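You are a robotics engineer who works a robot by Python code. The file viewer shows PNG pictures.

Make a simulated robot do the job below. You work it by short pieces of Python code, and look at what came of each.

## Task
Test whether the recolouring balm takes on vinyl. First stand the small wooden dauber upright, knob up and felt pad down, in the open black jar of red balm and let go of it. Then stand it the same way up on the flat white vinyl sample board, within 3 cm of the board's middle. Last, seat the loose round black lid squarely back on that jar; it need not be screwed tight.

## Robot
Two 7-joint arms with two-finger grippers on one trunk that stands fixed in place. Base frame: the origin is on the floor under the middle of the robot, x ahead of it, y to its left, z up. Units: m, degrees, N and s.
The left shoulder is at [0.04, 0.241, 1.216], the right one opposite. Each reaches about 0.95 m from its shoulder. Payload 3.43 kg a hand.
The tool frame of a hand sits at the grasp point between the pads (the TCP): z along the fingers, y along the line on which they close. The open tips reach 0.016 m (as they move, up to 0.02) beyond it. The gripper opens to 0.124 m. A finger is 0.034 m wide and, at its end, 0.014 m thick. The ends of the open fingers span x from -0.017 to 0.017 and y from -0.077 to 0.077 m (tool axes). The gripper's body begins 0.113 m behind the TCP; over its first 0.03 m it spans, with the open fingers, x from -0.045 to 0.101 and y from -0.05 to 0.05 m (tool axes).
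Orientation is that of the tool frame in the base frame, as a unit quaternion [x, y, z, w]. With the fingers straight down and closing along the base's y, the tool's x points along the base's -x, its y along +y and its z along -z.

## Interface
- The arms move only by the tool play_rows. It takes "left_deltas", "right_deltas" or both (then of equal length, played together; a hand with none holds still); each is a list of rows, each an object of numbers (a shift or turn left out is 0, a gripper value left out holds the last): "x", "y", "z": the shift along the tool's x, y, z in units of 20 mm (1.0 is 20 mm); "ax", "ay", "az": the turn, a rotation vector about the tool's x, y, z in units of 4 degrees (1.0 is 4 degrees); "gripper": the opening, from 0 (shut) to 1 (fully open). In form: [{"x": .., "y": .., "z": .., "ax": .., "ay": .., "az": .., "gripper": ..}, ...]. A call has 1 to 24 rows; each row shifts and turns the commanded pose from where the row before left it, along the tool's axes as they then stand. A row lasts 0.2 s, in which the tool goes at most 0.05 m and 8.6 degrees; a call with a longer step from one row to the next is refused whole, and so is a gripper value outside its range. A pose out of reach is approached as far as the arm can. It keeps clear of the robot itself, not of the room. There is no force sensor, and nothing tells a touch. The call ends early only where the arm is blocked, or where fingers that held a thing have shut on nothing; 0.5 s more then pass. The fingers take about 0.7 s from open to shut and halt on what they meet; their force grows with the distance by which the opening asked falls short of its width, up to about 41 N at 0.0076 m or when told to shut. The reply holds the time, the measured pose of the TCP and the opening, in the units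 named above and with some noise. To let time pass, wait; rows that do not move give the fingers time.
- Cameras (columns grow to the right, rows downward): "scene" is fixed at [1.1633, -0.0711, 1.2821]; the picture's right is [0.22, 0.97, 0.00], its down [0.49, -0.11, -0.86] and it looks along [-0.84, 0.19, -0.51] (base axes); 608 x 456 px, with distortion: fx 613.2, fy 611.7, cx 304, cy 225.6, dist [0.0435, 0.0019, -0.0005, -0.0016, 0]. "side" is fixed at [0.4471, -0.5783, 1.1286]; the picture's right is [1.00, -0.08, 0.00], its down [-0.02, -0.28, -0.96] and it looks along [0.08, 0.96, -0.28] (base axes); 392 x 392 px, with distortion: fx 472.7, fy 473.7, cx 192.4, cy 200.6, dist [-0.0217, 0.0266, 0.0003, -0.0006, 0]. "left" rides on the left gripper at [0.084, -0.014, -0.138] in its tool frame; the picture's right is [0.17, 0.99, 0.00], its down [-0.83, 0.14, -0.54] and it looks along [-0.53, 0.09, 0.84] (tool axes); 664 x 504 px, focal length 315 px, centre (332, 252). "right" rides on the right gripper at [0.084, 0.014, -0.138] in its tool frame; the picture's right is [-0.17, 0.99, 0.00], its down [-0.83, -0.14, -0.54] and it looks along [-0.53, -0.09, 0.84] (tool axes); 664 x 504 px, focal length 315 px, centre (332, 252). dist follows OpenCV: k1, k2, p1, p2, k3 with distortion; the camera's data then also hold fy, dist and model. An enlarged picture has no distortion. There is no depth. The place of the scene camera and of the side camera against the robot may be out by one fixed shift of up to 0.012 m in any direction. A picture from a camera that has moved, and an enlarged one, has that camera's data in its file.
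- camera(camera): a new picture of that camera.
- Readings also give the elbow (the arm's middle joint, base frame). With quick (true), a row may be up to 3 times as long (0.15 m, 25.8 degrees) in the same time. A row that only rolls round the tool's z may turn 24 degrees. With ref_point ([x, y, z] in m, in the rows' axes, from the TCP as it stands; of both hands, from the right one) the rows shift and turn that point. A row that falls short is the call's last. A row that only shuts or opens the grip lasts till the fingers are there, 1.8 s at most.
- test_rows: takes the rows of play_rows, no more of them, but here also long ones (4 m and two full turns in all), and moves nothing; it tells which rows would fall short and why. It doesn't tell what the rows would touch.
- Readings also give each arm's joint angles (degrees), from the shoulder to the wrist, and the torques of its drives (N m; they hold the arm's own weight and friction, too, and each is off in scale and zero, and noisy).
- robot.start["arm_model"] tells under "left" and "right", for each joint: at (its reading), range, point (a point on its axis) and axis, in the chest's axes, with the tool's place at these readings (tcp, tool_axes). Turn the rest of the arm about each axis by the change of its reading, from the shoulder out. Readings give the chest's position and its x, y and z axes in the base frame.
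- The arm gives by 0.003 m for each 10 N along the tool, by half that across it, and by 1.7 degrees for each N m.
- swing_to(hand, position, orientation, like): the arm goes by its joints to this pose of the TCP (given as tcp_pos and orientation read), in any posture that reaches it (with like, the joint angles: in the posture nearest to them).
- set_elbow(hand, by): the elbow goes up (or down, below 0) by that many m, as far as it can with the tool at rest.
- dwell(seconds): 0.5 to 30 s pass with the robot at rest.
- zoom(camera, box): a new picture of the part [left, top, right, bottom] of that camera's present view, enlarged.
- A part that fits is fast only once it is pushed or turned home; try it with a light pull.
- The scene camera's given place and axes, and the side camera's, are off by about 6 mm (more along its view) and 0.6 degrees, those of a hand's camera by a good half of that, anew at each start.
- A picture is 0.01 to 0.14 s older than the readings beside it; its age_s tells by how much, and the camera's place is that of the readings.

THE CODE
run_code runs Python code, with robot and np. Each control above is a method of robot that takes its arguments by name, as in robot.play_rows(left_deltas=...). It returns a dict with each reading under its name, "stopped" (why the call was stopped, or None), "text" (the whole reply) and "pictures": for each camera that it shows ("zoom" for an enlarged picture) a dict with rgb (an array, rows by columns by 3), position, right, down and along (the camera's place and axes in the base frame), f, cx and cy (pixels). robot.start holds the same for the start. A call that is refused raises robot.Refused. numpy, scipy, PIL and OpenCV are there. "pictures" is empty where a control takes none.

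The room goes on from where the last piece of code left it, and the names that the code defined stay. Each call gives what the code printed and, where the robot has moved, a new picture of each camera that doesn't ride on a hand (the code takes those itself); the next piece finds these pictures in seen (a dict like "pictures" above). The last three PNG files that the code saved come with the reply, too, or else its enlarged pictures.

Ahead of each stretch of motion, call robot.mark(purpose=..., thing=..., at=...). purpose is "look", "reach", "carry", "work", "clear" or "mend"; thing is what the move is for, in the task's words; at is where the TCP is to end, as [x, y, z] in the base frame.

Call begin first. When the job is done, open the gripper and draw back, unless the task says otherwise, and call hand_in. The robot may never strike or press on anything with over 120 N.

Request:
begin()

```text
The code runs in /workdir/runs/start0.
t: 0.0
left_tcp_pos: [0.4105, 0.2679, 1.0421]
left_orientation: [-0.096, 0.995, 0.0, 0.0]
left_opening: 0.1241
left_joint angles: [93.4, 61.9, -81.0, 125.0, -124.2, 122.7, -147.7]
left_joint torques: [13.89, -0.18, 9.17, -1.92, -0.01, 0.11, 0.01]
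left_elbow: [0.2389, 0.5492, 1.2334]
right_tcp_pos: [0.5716, -0.1656, 1.0201]
right_orientation: [-0.094, 0.996, 0.0, 0.0]
right_opening: 0.1237
right_joint angles: [91.1, 34.1, -83.7, 89.9, 131.5, -119.6, 85.7]
right_joint torques: [20.79, -0.37, 8.3, 0.88, -0.18, -0.05, -0.2]
right_elbow: [0.3603, -0.4212, 1.2236]
chest position: [-0.0005, -0.0002, 1.2162]
chest axes: [[1.0, 0.0, 0.0], [0.0, 1.0, 0.0], [0.0, 0.0, 1.0]]
at 0 s; pictures: scene, side
```

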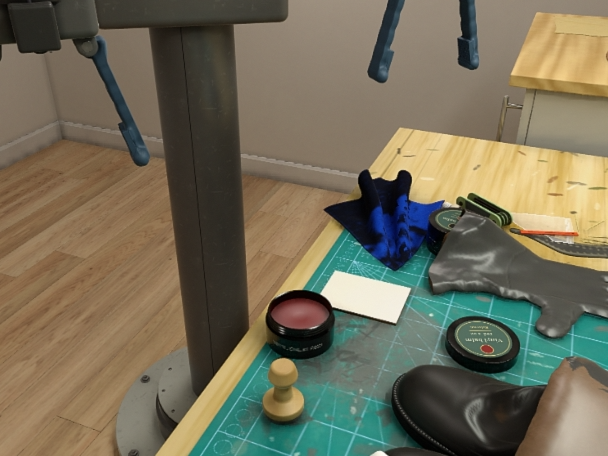

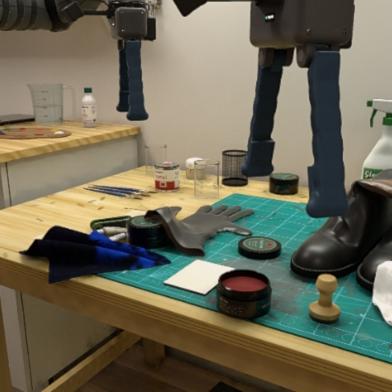

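```python
import cv2, json
from PIL import Image
print(robot.start.keys())
for k,v in robot.start['pictures'].items():
    print(k,{a:b for a,b in v.items() if a!='rgb'})
def save(p,name,scale=1):
    im=Image.fromarray(p['rgb'])
    if scale!=1: im=im.resize((int(im.width*scale),int(im.height*scale)),Image.LANCZOS)
    im.save(name)
P={}
for c in ['left','right']:
    r=robot.camera(camera=c); p=r['pictures'][c]; P[c+'0']=p
    print(c,{a:b for a,b in p.items() if a!='rgb'})
    save(p,c+'0.png',1.5)
print(r['text'])
print(robot.start['arm_model'])
```

```text
dict_keys(['stopped', 'text', 't', 'left_tcp_pos', 'left_orientation', 'left_opening', 'left_joint angles', 'left_joint torques', 'left_elbow', 'right_tcp_pos', 'right_orientation', 'right_opening', 'right_joint angles', 'right_joint torques', 'right_elbow', 'chest position', 'chest axes', 'pictures', 'arm_model'])
scene {'position': array([ 1.1633, -0.0711,  1.2821]), 'right': array([0.2223, 0.975 , 0.    ]), 'down': array([ 0.4946, -0.1128, -0.8617]), 'along': array([-0.8402,  0.1916, -0.5073]), 'f': 613.2, 'cx': 304.0, 'cy': 225.6, 'fy': 611.7, 'dist': array([ 0.0435,  0.0019, -0.0005, -0.0016,  0.    ]), 'model': 'radial', 'age_s': 0.041}
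right {'position': array([ 0.4867, -0.168 ,  1.1591]), 'right': array([-2.380e-02,  9.997e-01, -6.000e-04]), 'down': array([0.8423, 0.0204, 0.5386]), 'along': array([ 0.5384,  0.0123, -0.8426]), 'f': 314.8, 'cx': 332.0, 'cy': 252.0, 'age_s': 0.044}
left {'position': array([0.3324, 0.2383, 1.1814]), 'right': array([-3.519e-01,  9.361e-01,  3.000e-04]), 'down': array([0.7888, 0.2963, 0.5386]), 'along': array([ 0.504 ,  0.1898, -0.8425]), 'f': 314.8, 'cx': 332.0, 'cy': 252.0, 'age_s': 0.024}
side {'position': array([ 0.4471, -0.5783,  1.1286]), 'right': array([ 0.9966, -0.0829,  0.    ]), 'down': array([-0.0231, -0.2772, -0.9605]), 'along': array([ 0.0796,  0.9572, -0.2782]), 'f': 472.7, 'cx': 192.4, 'cy': 200.6, 'fy': 473.7, 'dist': array([-0.0217,  0.0266,  0.0003, -0.0006,  0.    ]), 'model': 'radial', 'age_s': 0.051}
left {'position': array([0.3324, 0.2383, 1.1814]), 'right': array([-3.519e-01,  9.361e-01,  3.000e-04]), 'down': array([0.7888, 0.2963, 0.5386]), 'along': array([ 0.504 ,  0.1898, -0.8425]), 'f': 314.8, 'cx': 332.0, 'cy': 252.0, 'age_s': 0.024}
right {'position': array([ 0.4867, -0.168 ,  1.1591]), 'right': array([-2.380e-02,  9.997e-01, -6.000e-04]), 'down': array([0.8423, 0.0204, 0.5386]), 'along': array([ 0.5384,  0.0123, -0.8426]), 'f': 314.8, 'cx': 332.0, 'cy': 252.0, 'age_s': 0.044}
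taken
{'left': {'at': [93.44, 61.88, -80.98, 124.98, -124.16, 122.69, -147.65], 'range': [[-66.0, 170.0], [-23.0, 147.0], [-147.0, 147.0], [2.0, 144.0], [-164.0, 164.0], [-164.0, 164.0], [-172.0, 172.0]], 'point': [[0.04, 0.1683, 0.0], [0.04, 0.2412, 0.0], [0.0917, 0.3382, 0.0031], [0.2392, 0.5497, 0.0169], [0.313, 0.4695, 0.0378], [0.4113, 0.2688, 0.0729], [0.4114, 0.2688, 0.0179]], 'axis': [[0.0, -1.0, 0.0], [-0.06, 0.0, 0.9982], [-0.4705, -0.8819, -0.0283], [0.1973, -0.0739, -0.9776], [-0.4349, 0.8871, -0.1549], [0.3161, 0.8062, 0.5002], [-0.0001, 0.0, 1.0]], 'slides': [False, False, False, False, False, False, False], 'tcp': [0.4114, 0.2688, -0.1721], 'tool_axes': [[-0.9819, -0.1896, -0.0001], [-0.1896, 0.9819, 0.0], [0.0001, 0.0, -1.0]]}, 'right': {'at': [91.07, 34.11, -83.67, 89.95, 131.55, -119.6, 85.72], 'range': [[-66.0, 170.0], [-23.0, 147.0], [-147.0, 147.0], [2.0, 144.0], [-164.0, 164.0], [-164.0, 164.0], [-172.0, 172.0]], 'point': [[0.04, -0.1684, 0.0], [0.04, -0.2413, 0.0], [0.131, -0.3029, 0.0017], [0.3606, -0.4209, 0.0094], [0.4456, -0.3509, 0.0227], [0.5714, -0.1648, 0.05], [0.5714, -0.1648, -0.005]], 'axis': [[0.0, -1.0, 0.0], [0.0187, 0.0, -0.9998], [0.8278, -0.5608, 0.0155], [-0.0803, -0.0912, 0.9926], [0.5559, 0.8224, 0.1206], [0.8604, 0.0998, -0.4998], [0.0004, 0.0002, -1.0]], 'slides': [False, False, False, False, False, False, False], 'tcp': [0.5715, -0.1648, -0.195], 'tool_axes': [[-0.982, -0.189, -0.0004], [-0.189, 0.982, 0.0001], [0.0004, 0.0002, -1.0]]}}
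at 0 s; pictures: left0.png, right0.png
```

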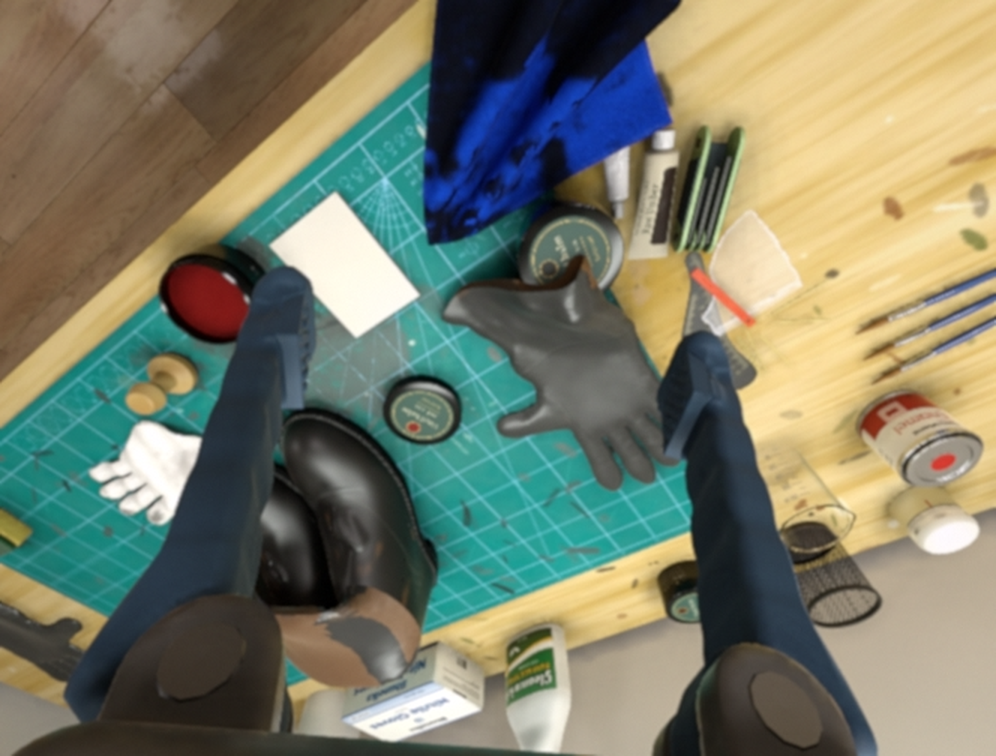

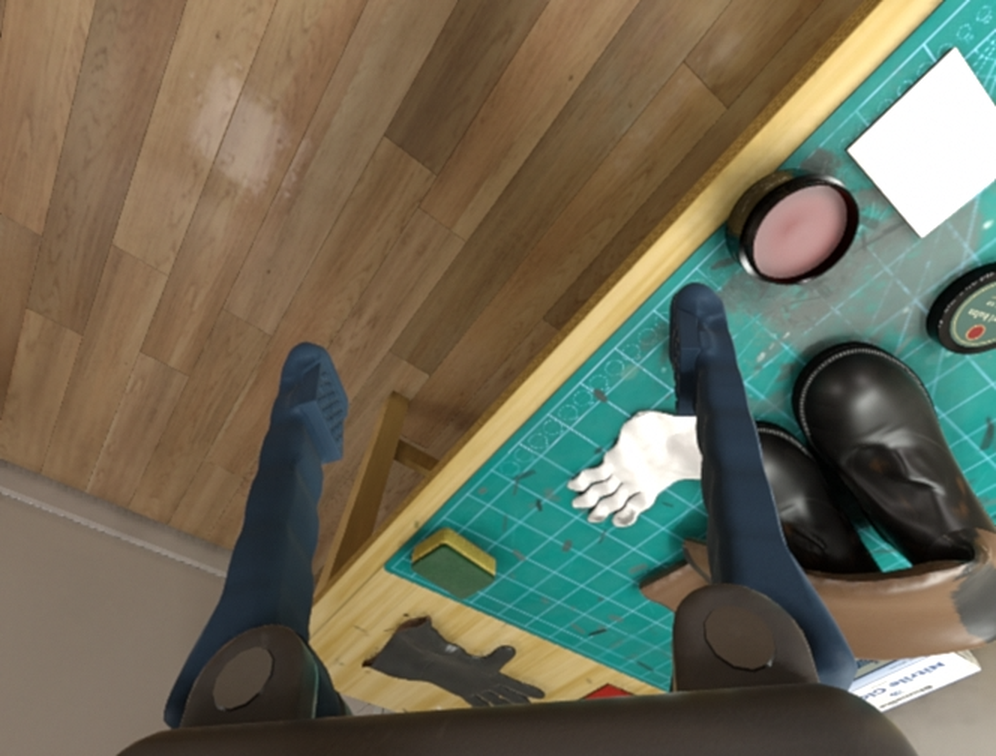

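```python
def zoom(c,box,name):
    r=robot.zoom(camera=c,box=box); p=r['pictures']['zoom']; P[name]=p
    print(name,p['rgb'].shape,{a:b for a,b in p.items() if a!='rgb'})
    save(p,name+'.png'); return p
zoom('scene',[235,275,385,435],'sc_a')
zoom('scene',[420,290,540,400],'sc_b')
zoom('side',[205,230,355,340],'si_a')
```

```text
sc_a (454, 608, 3) {'position': array([ 1.1633, -0.0711,  1.2821]), 'right': array([0.2223, 0.975 , 0.    ]), 'down': array([ 0.4946, -0.1128, -0.8617]), 'along': array([-0.8402,  0.1916, -0.5073]), 'f': 1746.6, 'cx': 286.7, 'cy': -140.9, 'age_s': 0.041}
sc_b (454, 608, 3) {'position': array([ 1.1633, -0.0711,  1.2821]), 'right': array([0.2223, 0.975 , 0.    ]), 'down': array([ 0.4946, -0.1128, -0.8617]), 'along': array([-0.8402,  0.1916, -0.5073]), 'f': 2534.7, 'cx': -420.6, 'cy': -265.6, 'age_s': 0.041}
si_a (392, 392, 3) {'position': array([ 0.4471, -0.5783,  1.1286]), 'right': array([ 0.9966, -0.0829,  0.    ]), 'down': array([-0.0231, -0.2772, -0.9605]), 'along': array([ 0.0796,  0.9572, -0.2782]), 'f': 1230.3, 'cx': -32.9, 'cy': -24.0, 'age_s': 0.051}
at 0 s; pictures: sc_a.png, sc_b.png, si_a.png
```

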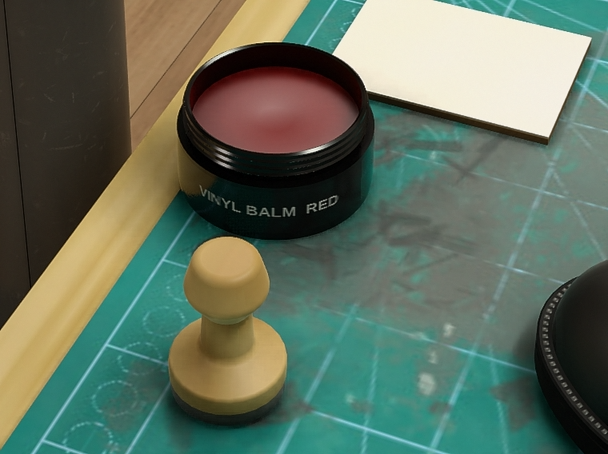

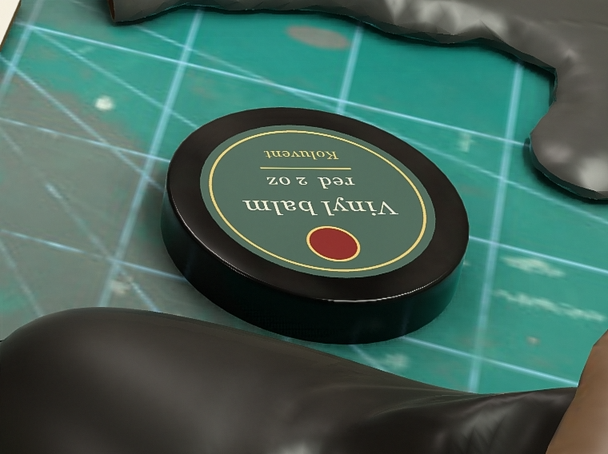

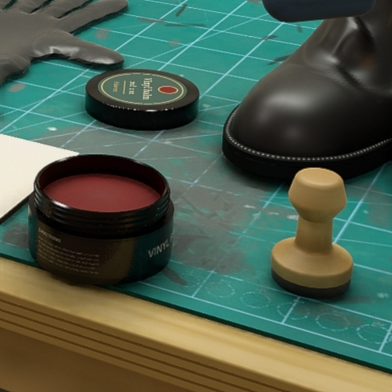

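```python
zoom('side',[290,263,356,329],'si_d')
zoom('side',[211,260,277,326],'si_j')
zoom('side',[227,215,293,281],'si_l')
for n in ['si_d','si_j','si_l']: save(P[n],n+'.png',2)
```

```text
si_d (392, 392, 3) {'position': array([ 0.4471, -0.5783,  1.1286]), 'right': array([ 0.9966, -0.0829,  0.    ]), 'down': array([-0.0231, -0.2772, -0.9605]), 'along': array([ 0.0796,  0.9572, -0.2782]), 'f': 2787.4, 'cx': -576.4, 'cy': -367.0, 'age_s': 0.051}
si_j (392, 392, 3) {'position': array([ 0.4471, -0.5783,  1.1286]), 'right': array([ 0.9966, -0.0829,  0.    ]), 'down': array([-0.0231, -0.2772, -0.9605]), 'along': array([ 0.0796,  0.9572, -0.2782]), 'f': 2801.4, 'cx': -110.6, 'cy': -351.3, 'age_s': 0.051}
si_l (392, 392, 3) {'position': array([ 0.4471, -0.5783,  1.1286]), 'right': array([ 0.9966, -0.0829,  0.    ]), 'down': array([-0.0231, -0.2772, -0.9605]), 'along': array([ 0.0796,  0.9572, -0.2782]), 'f': 2801.4, 'cx': -205.4, 'cy': -84.6, 'age_s': 0.051}
at 0 s; pictures: si_d.png, si_j.png, si_l.png
```

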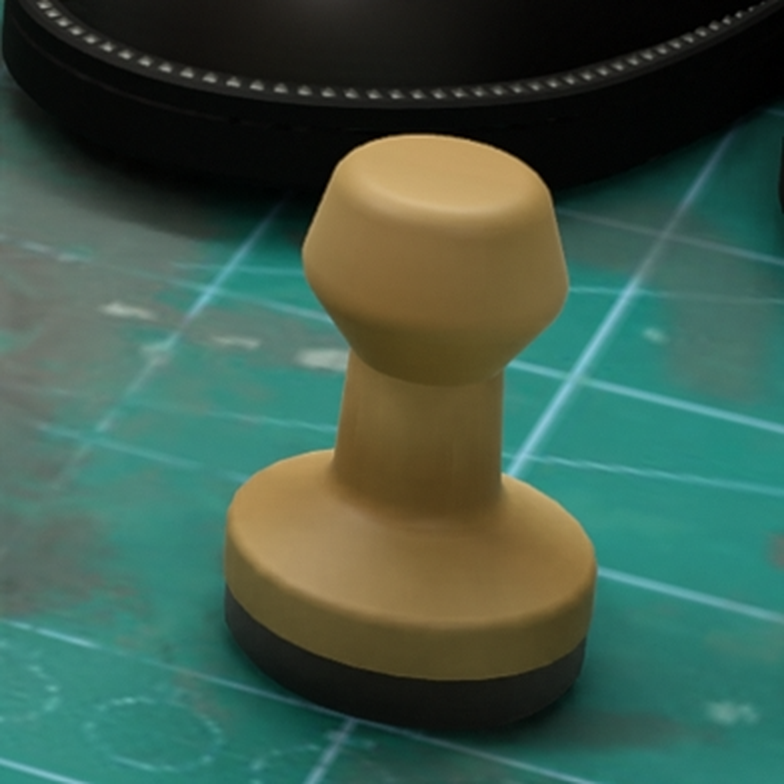

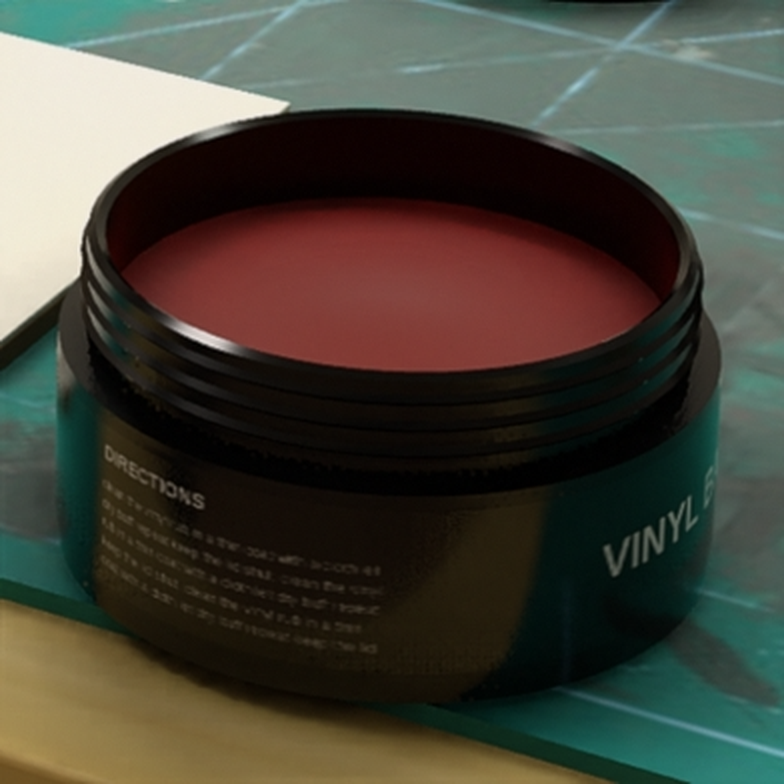

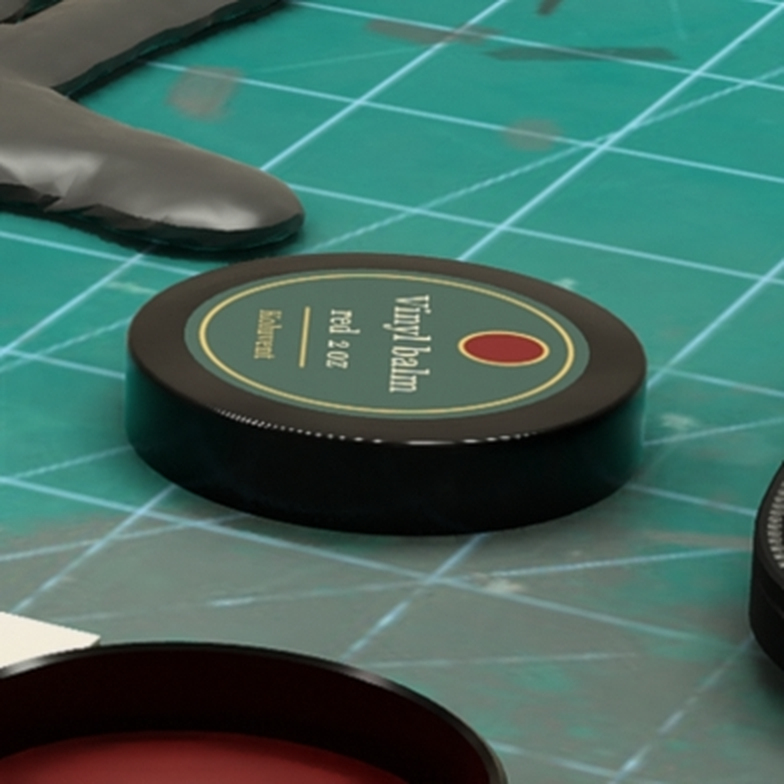

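```python
zoom('scene',[233,352,335,428],'sc_d')
zoom('scene',[249,286,351,362],'sc_j')
zoom('scene',[310,258,420,340],'sc_w')
for n in ['sc_d','sc_j','sc_w']: save(P[n],n+'.png',2)
```

```text
sc_d (454, 608, 3) {'position': array([ 1.1633, -0.0711,  1.2821]), 'right': array([0.2223, 0.975 , 0.    ]), 'down': array([ 0.4946, -0.1128, -0.8617]), 'along': array([-0.8402,  0.1916, -0.5073]), 'f': 3664.0, 'cx': 422.8, 'cy': -754.3, 'age_s': 0.041}
sc_j (454, 608, 3) {'position': array([ 1.1633, -0.0711,  1.2821]), 'right': array([0.2223, 0.975 , 0.    ]), 'down': array([ 0.4946, -0.1128, -0.8617]), 'along': array([-0.8402,  0.1916, -0.5073]), 'f': 3658.1, 'cx': 327.6, 'cy': -360.4, 'age_s': 0.041}
sc_w (454, 608, 3) {'position': array([ 1.1633, -0.0711,  1.2821]), 'right': array([0.2223, 0.975 , 0.    ]), 'down': array([ 0.4946, -0.1128, -0.8617]), 'along': array([-0.8402,  0.1916, -0.5073]), 'f': 3391.6, 'cx': -33.1, 'cy': -179.5, 'age_s': 0.041}
at 0 s; pictures: sc_d.png, sc_j.png, sc_w.png
```

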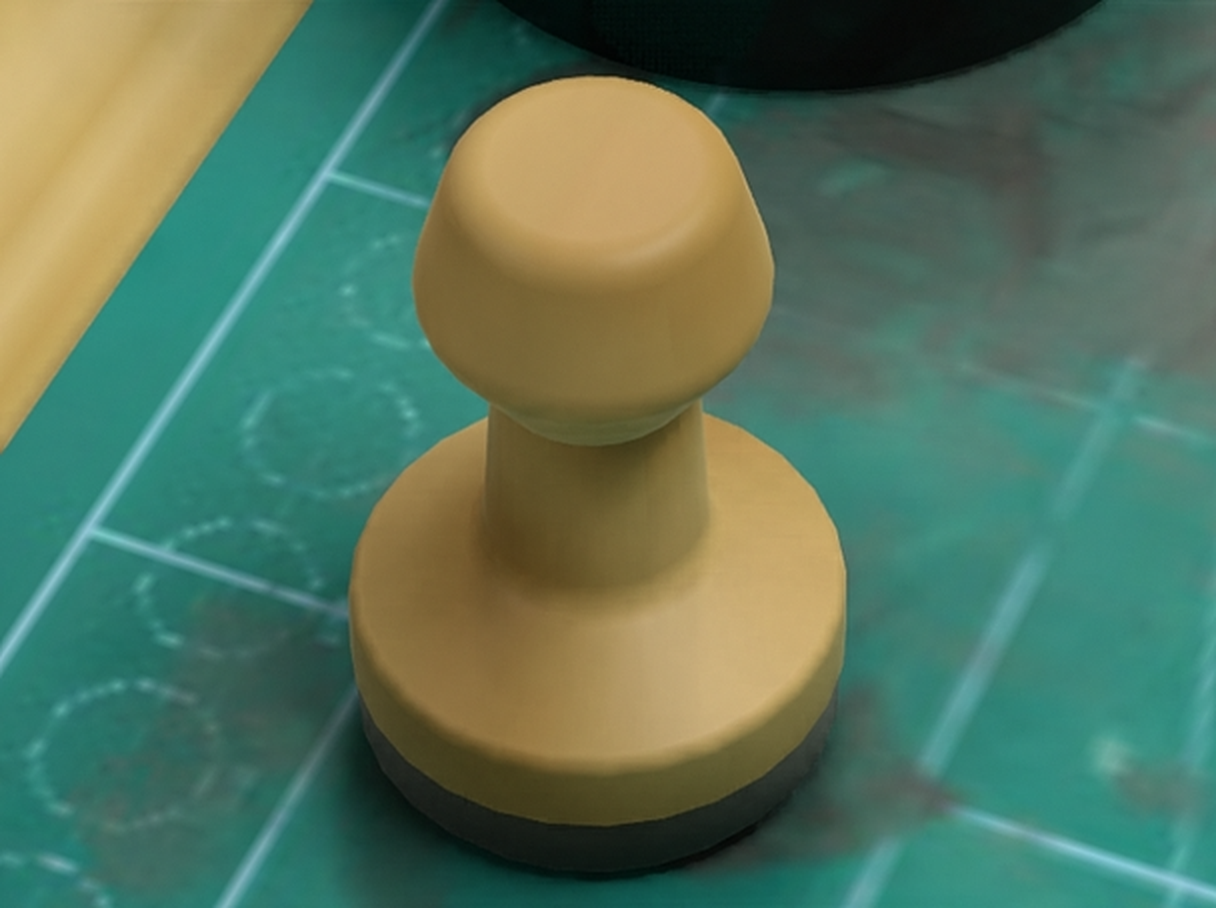

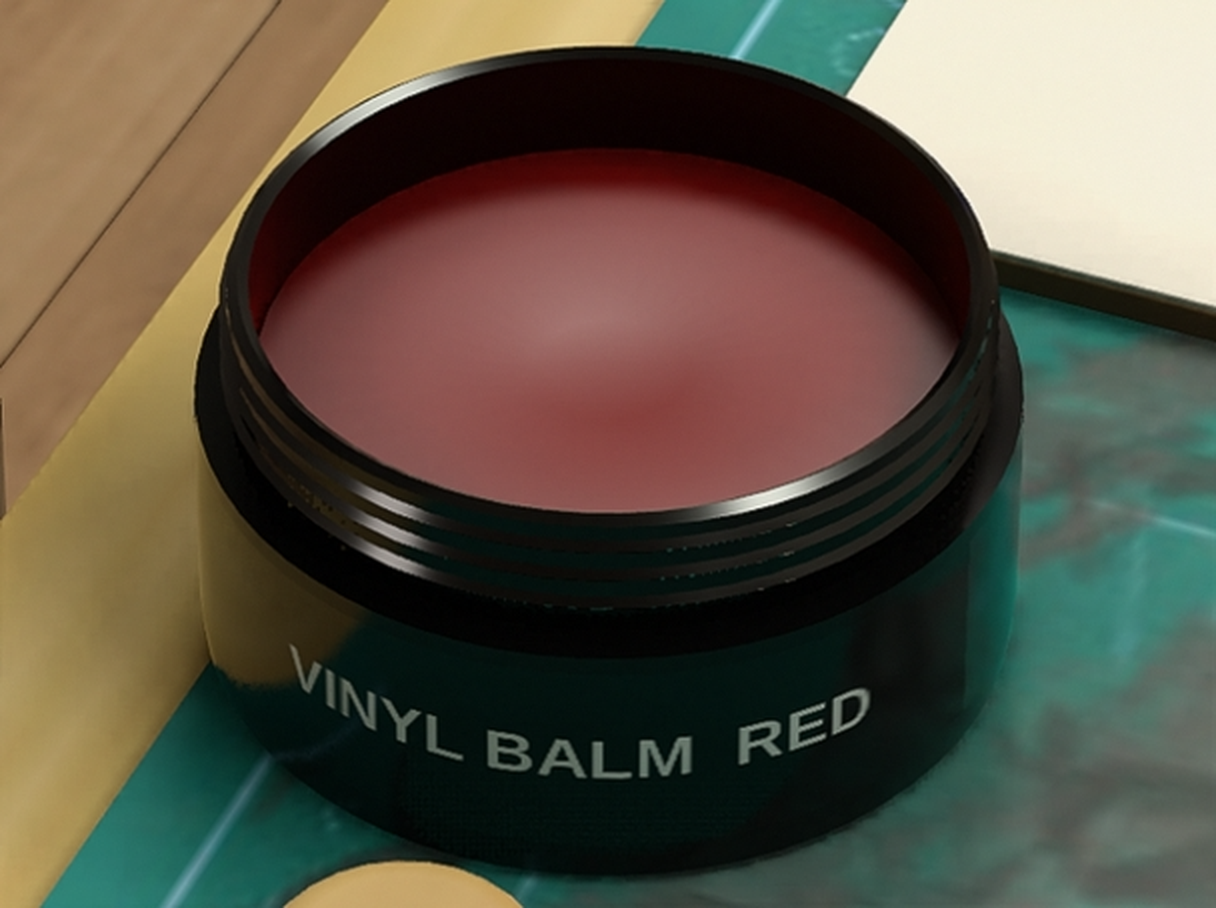

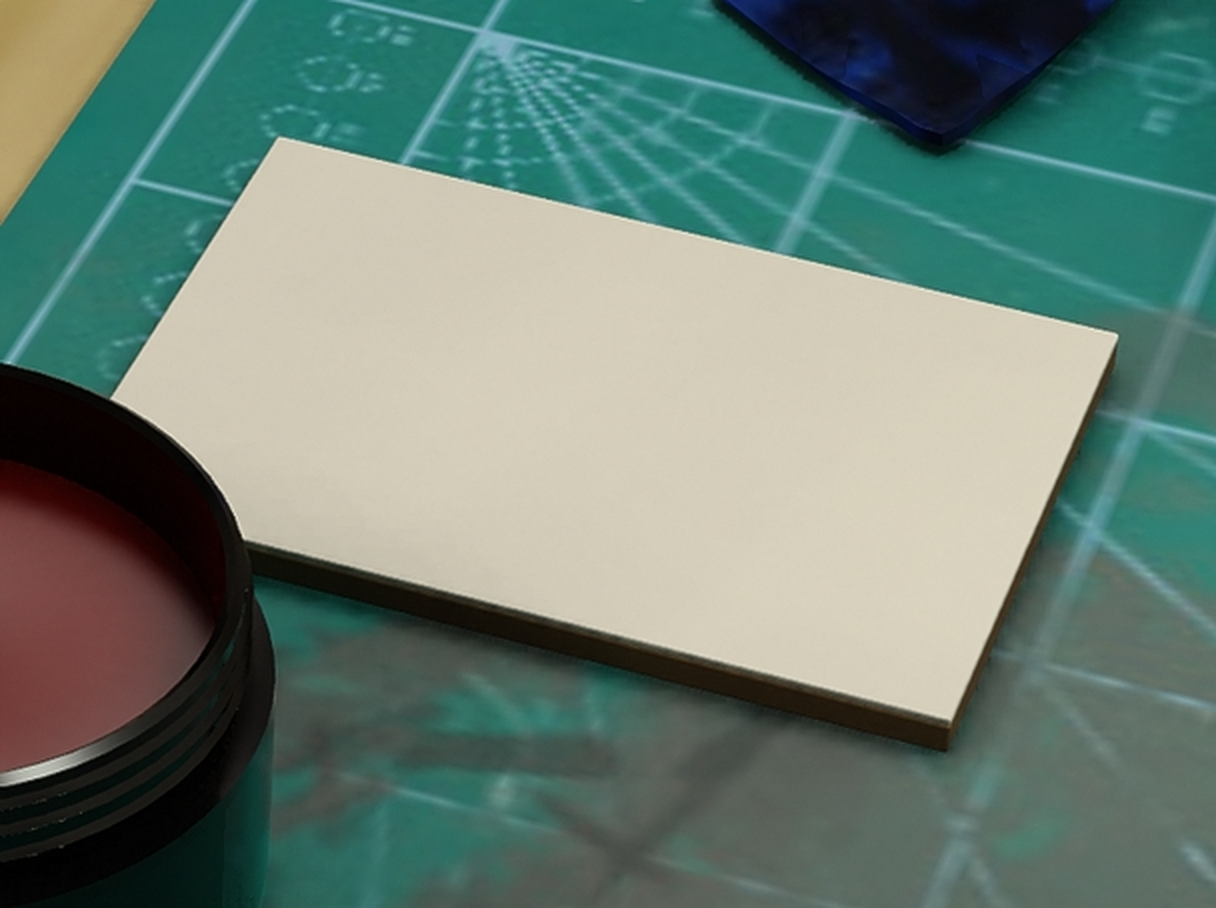

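```python
zoom('side',[158,235,242,319],'si_w')
zoom('left',[70,115,320,305],'l_w')
zoom('right',[450,20,664,250],'r_w')
for n in ['si_w','l_w','r_w']: save(P[n],n+'.png',2)
```

```text
si_w (392, 392, 3) {'position': array([ 0.4471, -0.5783,  1.1286]), 'right': array([ 0.9966, -0.0829,  0.    ]), 'down': array([-0.0231, -0.2772, -0.9605]), 'along': array([ 0.0796,  0.9572, -0.2782]), 'f': 2202.4, 'cx': 160.2, 'cy': -159.6, 'age_s': 0.051}
l_w (504, 664, 3) {'position': array([0.3324, 0.2383, 1.1814]), 'right': array([-3.519e-01,  9.361e-01,  3.000e-04]), 'down': array([0.7888, 0.2963, 0.5386]), 'along': array([ 0.504 ,  0.1898, -0.8425]), 'f': 835.0, 'cx': 695.4, 'cy': 363.4, 'age_s': 0.024}
r_w (504, 664, 3) {'position': array([ 0.4867, -0.168 ,  1.1591]), 'right': array([-2.380e-02,  9.997e-01, -6.000e-04]), 'down': array([0.8423, 0.0204, 0.5386]), 'along': array([ 0.5384,  0.0123, -0.8426]), 'f': 689.8, 'cx': -63.5, 'cy': 508.4, 'age_s': 0.044}
at 0 s; pictures: si_w.png, l_w.png, r_w.png
```

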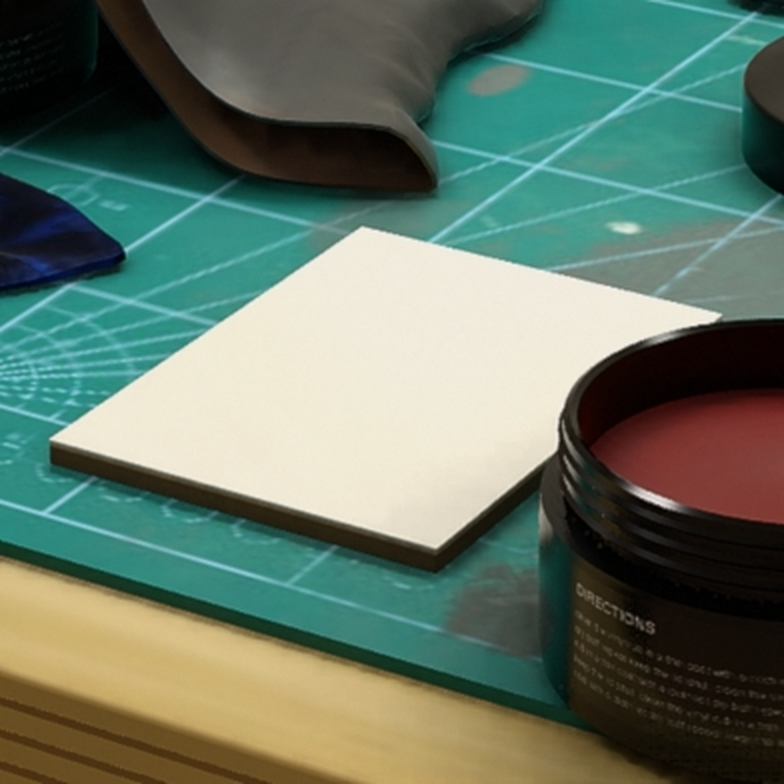

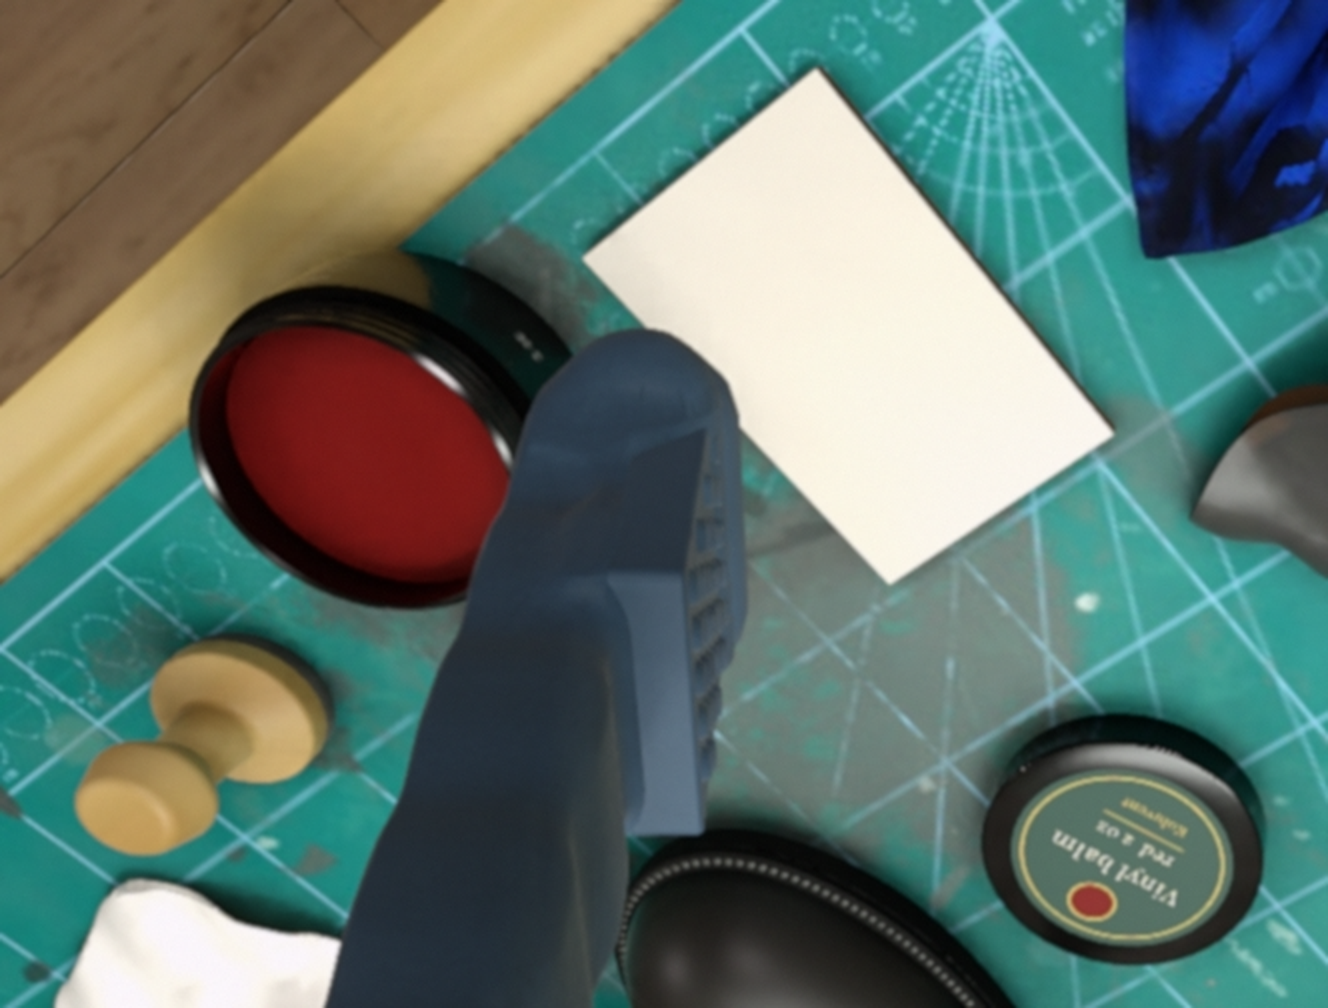

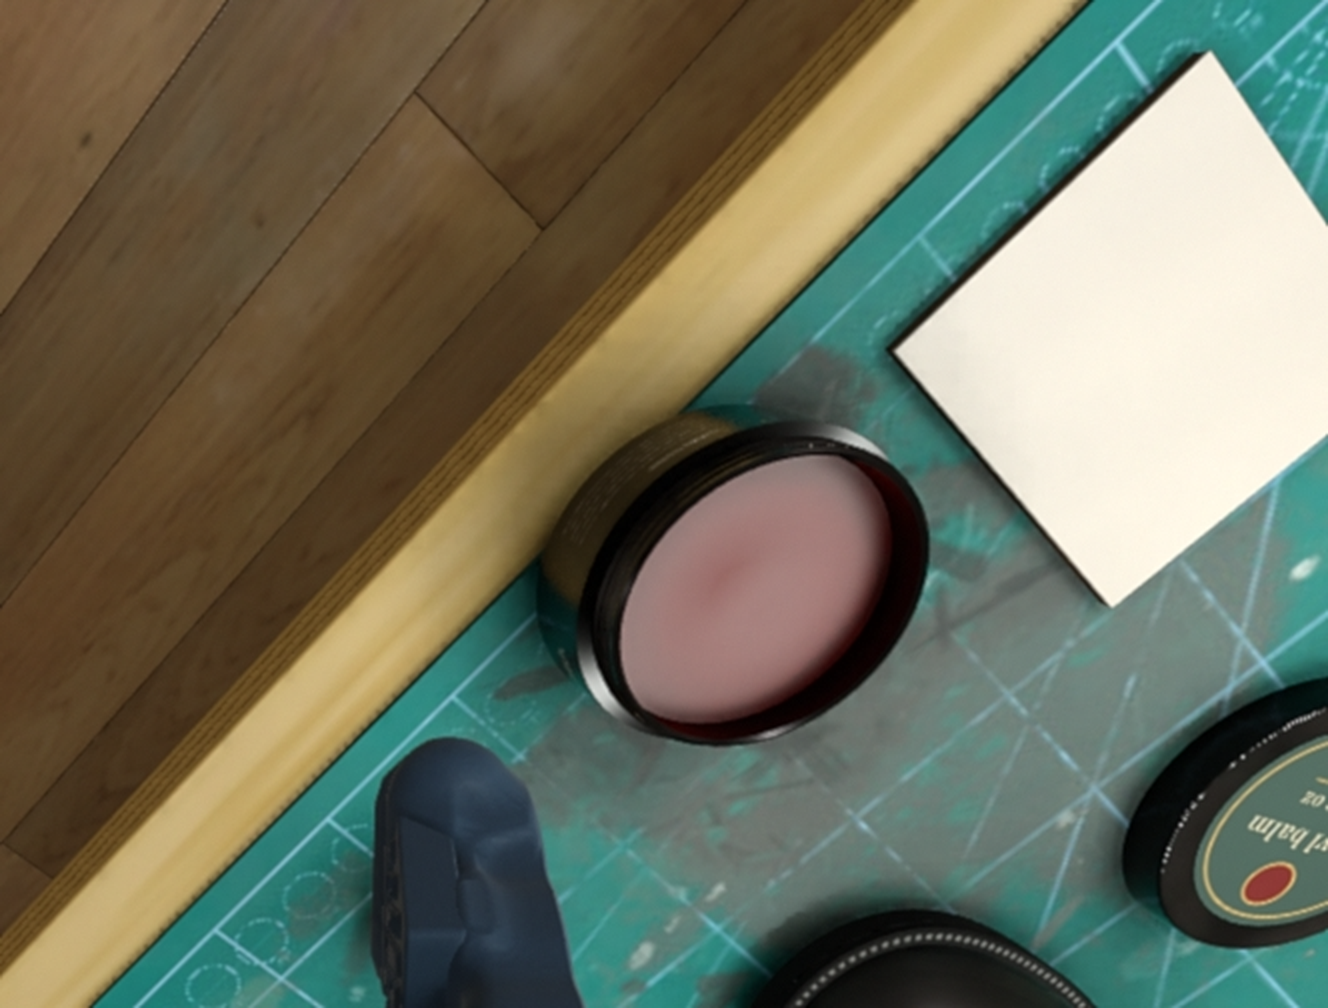

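```python
from scipy.spatial.transform import Rotation as Rot
from scipy.optimize import least_squares
def camname(n):
    return {'sc':'scene','si':'side','l':'left','r':'right'}[n.split('_')[0]]
CORR={c:np.zeros(6) for c in ['scene','side','left','right']}
def campose(n,corr=None):
    p=P[n]; c=(corr or CORR)[camname(n)]
    R=np.stack([p['right'],p['down'],p['along']],1)
    U,_,Vt=np.linalg.svd(R); R=U@Vt
    return p['position']+R@c[:3], R@Rot.from_rotvec(c[3:]).as_matrix()
def proj(n,X,corr=None,s=2):
    p=P[n]; t,R=campose(n,corr); Y=(np.atleast_2d(X)-t)@R
    return np.stack([p['cx']+p['f']*Y[:,0]/Y[:,2],p['cy']+p['f']*Y[:,1]/Y[:,2]],1)*s
def ray(n,uv,s=2):
    p=P[n]; t,R=campose(n); d=R@np.array([(uv[0]/s-p['cx'])/p['f'],(uv[1]/s-p['cy'])/p['f'],1]); return t,d/np.linalg.norm(d)
def onz(n,uv,z,s=2):
    t,d=ray(n,uv,s); return t+d*(z-t[2])/d[2]
def tri(o):
    A=np.zeros((3,3));b=np.zeros(3)
    for n,uv in o.items():
        t,d=ray(n,uv); M=np.eye(3)-np.outer(d,d); A+=M;b+=M@t
    X=np.linalg.solve(A,b)
    return X,[round(1000*np.linalg.norm(np.cross(X-ray(n,uv)[0],ray(n,uv)[1])),1) for n,uv in o.items()]
OBS={
'A':{'sc_w':(279,137),'si_w':(50,440),'l_w':(817,68),'r_w':(1210,52)},
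'B':{'si_w':(436,549),'l_w':(584,259),'r_w':(894,350)},
'C':{'sc_w':(951,721),'si_w':(722,316),'l_w':(891,584),'r_w':(1113,607)},
'D':{'sc_w':(1118,335),'si_w':(363,227),'l_w':(1114,433)},
'dot':{'sc_b':(668,488),'si_l':(504,349),'l_w':(1092,902),'r_w':(1269,884)},
'dtop':{'sc_d':(595,165),'si_d':(440,175),'l_w':(125,812)},
'm_fan':{'sc_w':(487,37),'l_w':(991,22)},
'm_T1':{'sc_w':(133,182),'si_w':(48,514),'l_w':(745,32),'r_w':(1117,43)},
'm_T2':{'si_w':(291,585),'l_w':(597,153),'r_w':(920,236)},
'm_X':{'l_w':(945,763),'r_w':(1093,787),'si_l':(432,578)},
'm_blob':{'l_w':(1087,602),'r_w':(1303,568),'si_w':(624,228),'sc_b':(208,206)},
}
np.set_printoptions(precision=4,suppress=True)
for k,o in OBS.items(): print(k,*tri(o))
zm=tri(OBS['m_T1'])[0][2]
for n,uv in [('sc_d',(328,175)),('sc_d',(92,530)),('r_w',(455,697)),('r_w',(330,820)),('r_w',(217,932)),('l_w',(105,563)),('l_w',(0,648))]: print(n,uv,onz(n,uv,zm))
```

```text
A [0.4584 0.1393 0.7752] [np.float64(3.2), np.float64(4.7), np.float64(5.7), np.float64(5.5)]
B [0.5228 0.095  0.7743] [np.float64(4.2), np.float64(4.5), np.float64(5.0)]
C [0.5868 0.1834 0.7734] [np.float64(2.0), np.float64(5.7), np.float64(5.0), np.float64(3.9)]
D [0.5203 0.2303 0.7754] [np.float64(3.3), np.float64(5.1), np.float64(4.1)]
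dot [0.6675 0.2654 0.784 ] [np.float64(1.5), np.float64(6.8), np.float64(5.1), np.float64(3.9)]
dtop [0.6882 0.0176 0.8302] [np.float64(4.1), np.float64(6.3), np.float64(4.8)]
m_fan [0.4308 0.1749 0.7667] [np.float64(1.7), np.float64(1.7)]
m_T1 [0.4574 0.1206 0.7702] [np.float64(3.9), np.float64(4.6), np.float64(5.7), np.float64(5.0)]
m_T2 [0.4978 0.0937 0.7694] [np.float64(4.1), np.float64(4.7), np.float64(5.0)]
m_X [0.6428 0.2101 0.7698] [np.float64(4.8), np.float64(4.6), np.float64(5.6)]
m_blob [0.5759 0.2359 0.7691] [np.float64(5.1), np.float64(4.6), np.float64(6.1), np.float64(1.3)]
sc_d (328, 175) [ 0.6246 -0.0008  0.7702]
sc_d (92, 530) [ 0.6662 -0.03    0.7702]
r_w (455, 697) [0.6206 0.0045 0.7702]
r_w (330, 820) [ 0.6602 -0.024   0.7702]
r_w (217, 932) [ 0.7001 -0.0524  0.7702]
l_w (105, 563) [ 0.6527 -0.0188  0.7702]
l_w (0, 648) [ 0.6922 -0.0476  0.7702]
at 0 s; pictures: none, as the robot has not moved
```

```python
OBS['m_T5']={'sc_d':(328,175),'r_w':(455,697)}
OBS['m_T6']={'sc_d':(92,530),'r_w':(330,820),'l_w':(105,563)}
OBS['m_T7']={'r_w':(217,932),'l_w':(0,648)}
zoom('side',[232,110,352,230],'si_fr')
zoom('side',[98,60,168,130],'si_fl')
zoom('scene',[355,0,490,100],'sc_fl')
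for n in ['si_fr','si_fl','sc_fl']: save(P[n],n+'.png',2)
```

```text
si_fr (392, 392, 3) {'position': array([ 0.4471, -0.5783,  1.1286]), 'right': array([ 0.9966, -0.0829,  0.    ]), 'down': array([-0.0231, -0.2772, -0.9605]), 'along': array([ 0.0796,  0.9572, -0.2782]), 'f': 1537.5, 'cx': -128.9, 'cy': 295.7, 'age_s': 0.051}
si_fl (392, 392, 3) {'position': array([ 0.4471, -0.5783,  1.1286]), 'right': array([ 0.9966, -0.0829,  0.    ]), 'down': array([-0.0231, -0.2772, -0.9605]), 'along': array([ 0.0796,  0.9572, -0.2782]), 'f': 2639.3, 'cx': 528.0, 'cy': 785.3, 'age_s': 0.051}
sc_fl (454, 608, 3) {'position': array([ 1.1633, -0.0711,  1.2821]), 'right': array([0.2223, 0.975 , 0.    ]), 'down': array([ 0.4946, -0.1128, -0.8617]), 'along': array([-0.8402,  0.1916, -0.5073]), 'f': 2774.7, 'cx': -230.1, 'cy': 1018.7, 'age_s': 0.041}
at 0 s; pictures: si_fr.png, si_fl.png, sc_fl.png
```

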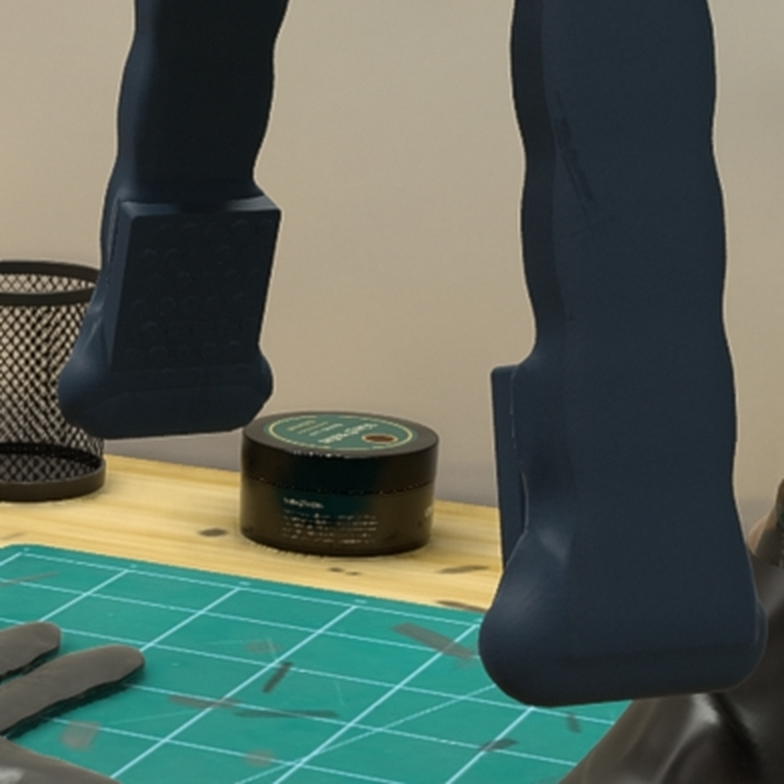

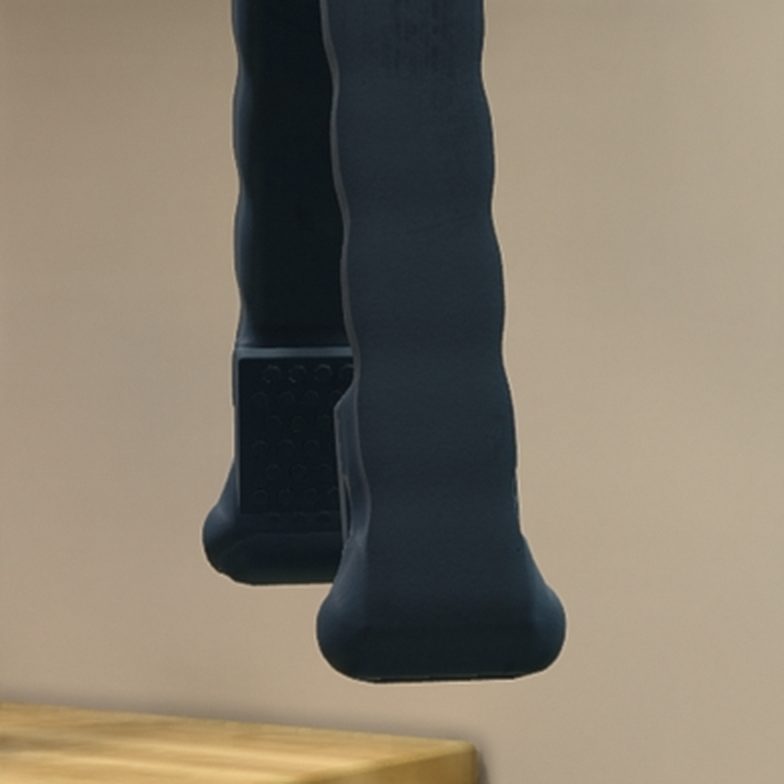

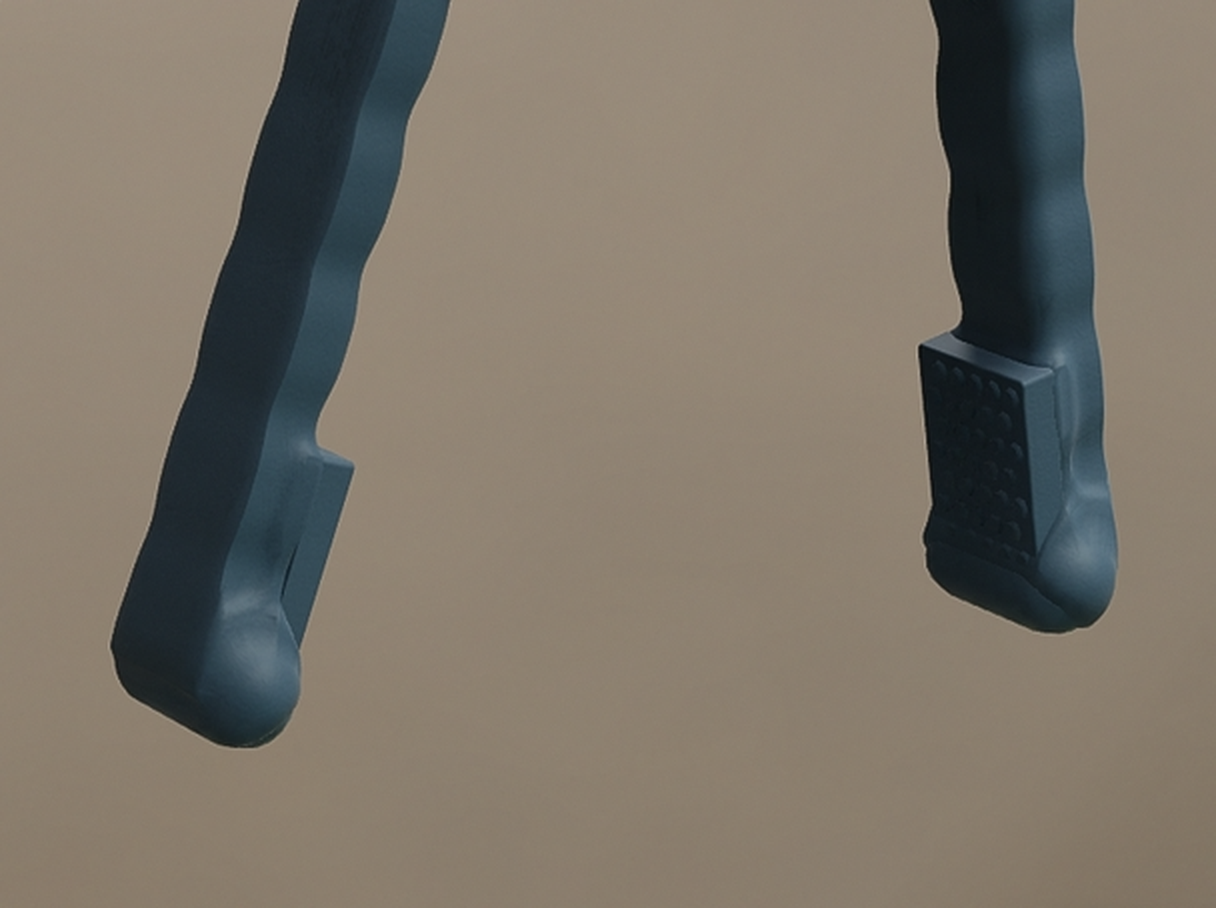

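```python
zoom('scene',[80,100,182,176],'sc_fr')
zoom('scene',[360,280,608,456],'sc_boot')
zoom('side',[222,150,392,320],'si_boot')
for n in ['sc_fr','sc_boot','si_boot']: save(P[n],n+'.png',2)
```

```text
sc_fr (454, 608, 3) {'position': array([ 1.1633, -0.0711,  1.2821]), 'right': array([0.2223, 0.975 , 0.    ]), 'down': array([ 0.4946, -0.1128, -0.8617]), 'along': array([-0.8402,  0.1916, -0.5073]), 'f': 3661.9, 'cx': 1329.8, 'cy': 748.6, 'age_s': 0.041}
sc_boot (454, 608, 3) {'position': array([ 1.1633, -0.0711,  1.2821]), 'right': array([0.2223, 0.975 , 0.    ]), 'down': array([ 0.4946, -0.1128, -0.8617]), 'along': array([-0.8402,  0.1916, -0.5073]), 'f': 1518.0, 'cx': -138.3, 'cy': -120.3, 'age_s': 0.041}
si_boot (392, 392, 3) {'position': array([ 0.4471, -0.5783,  1.1286]), 'right': array([ 0.9966, -0.0829,  0.    ]), 'down': array([-0.0231, -0.2772, -0.9605]), 'along': array([ 0.0796,  0.9572, -0.2782]), 'f': 1084.1, 'cx': -68.0, 'cy': 116.9, 'age_s': 0.051}
at 0 s; pictures: sc_fr.png, sc_boot.png, si_boot.png
```

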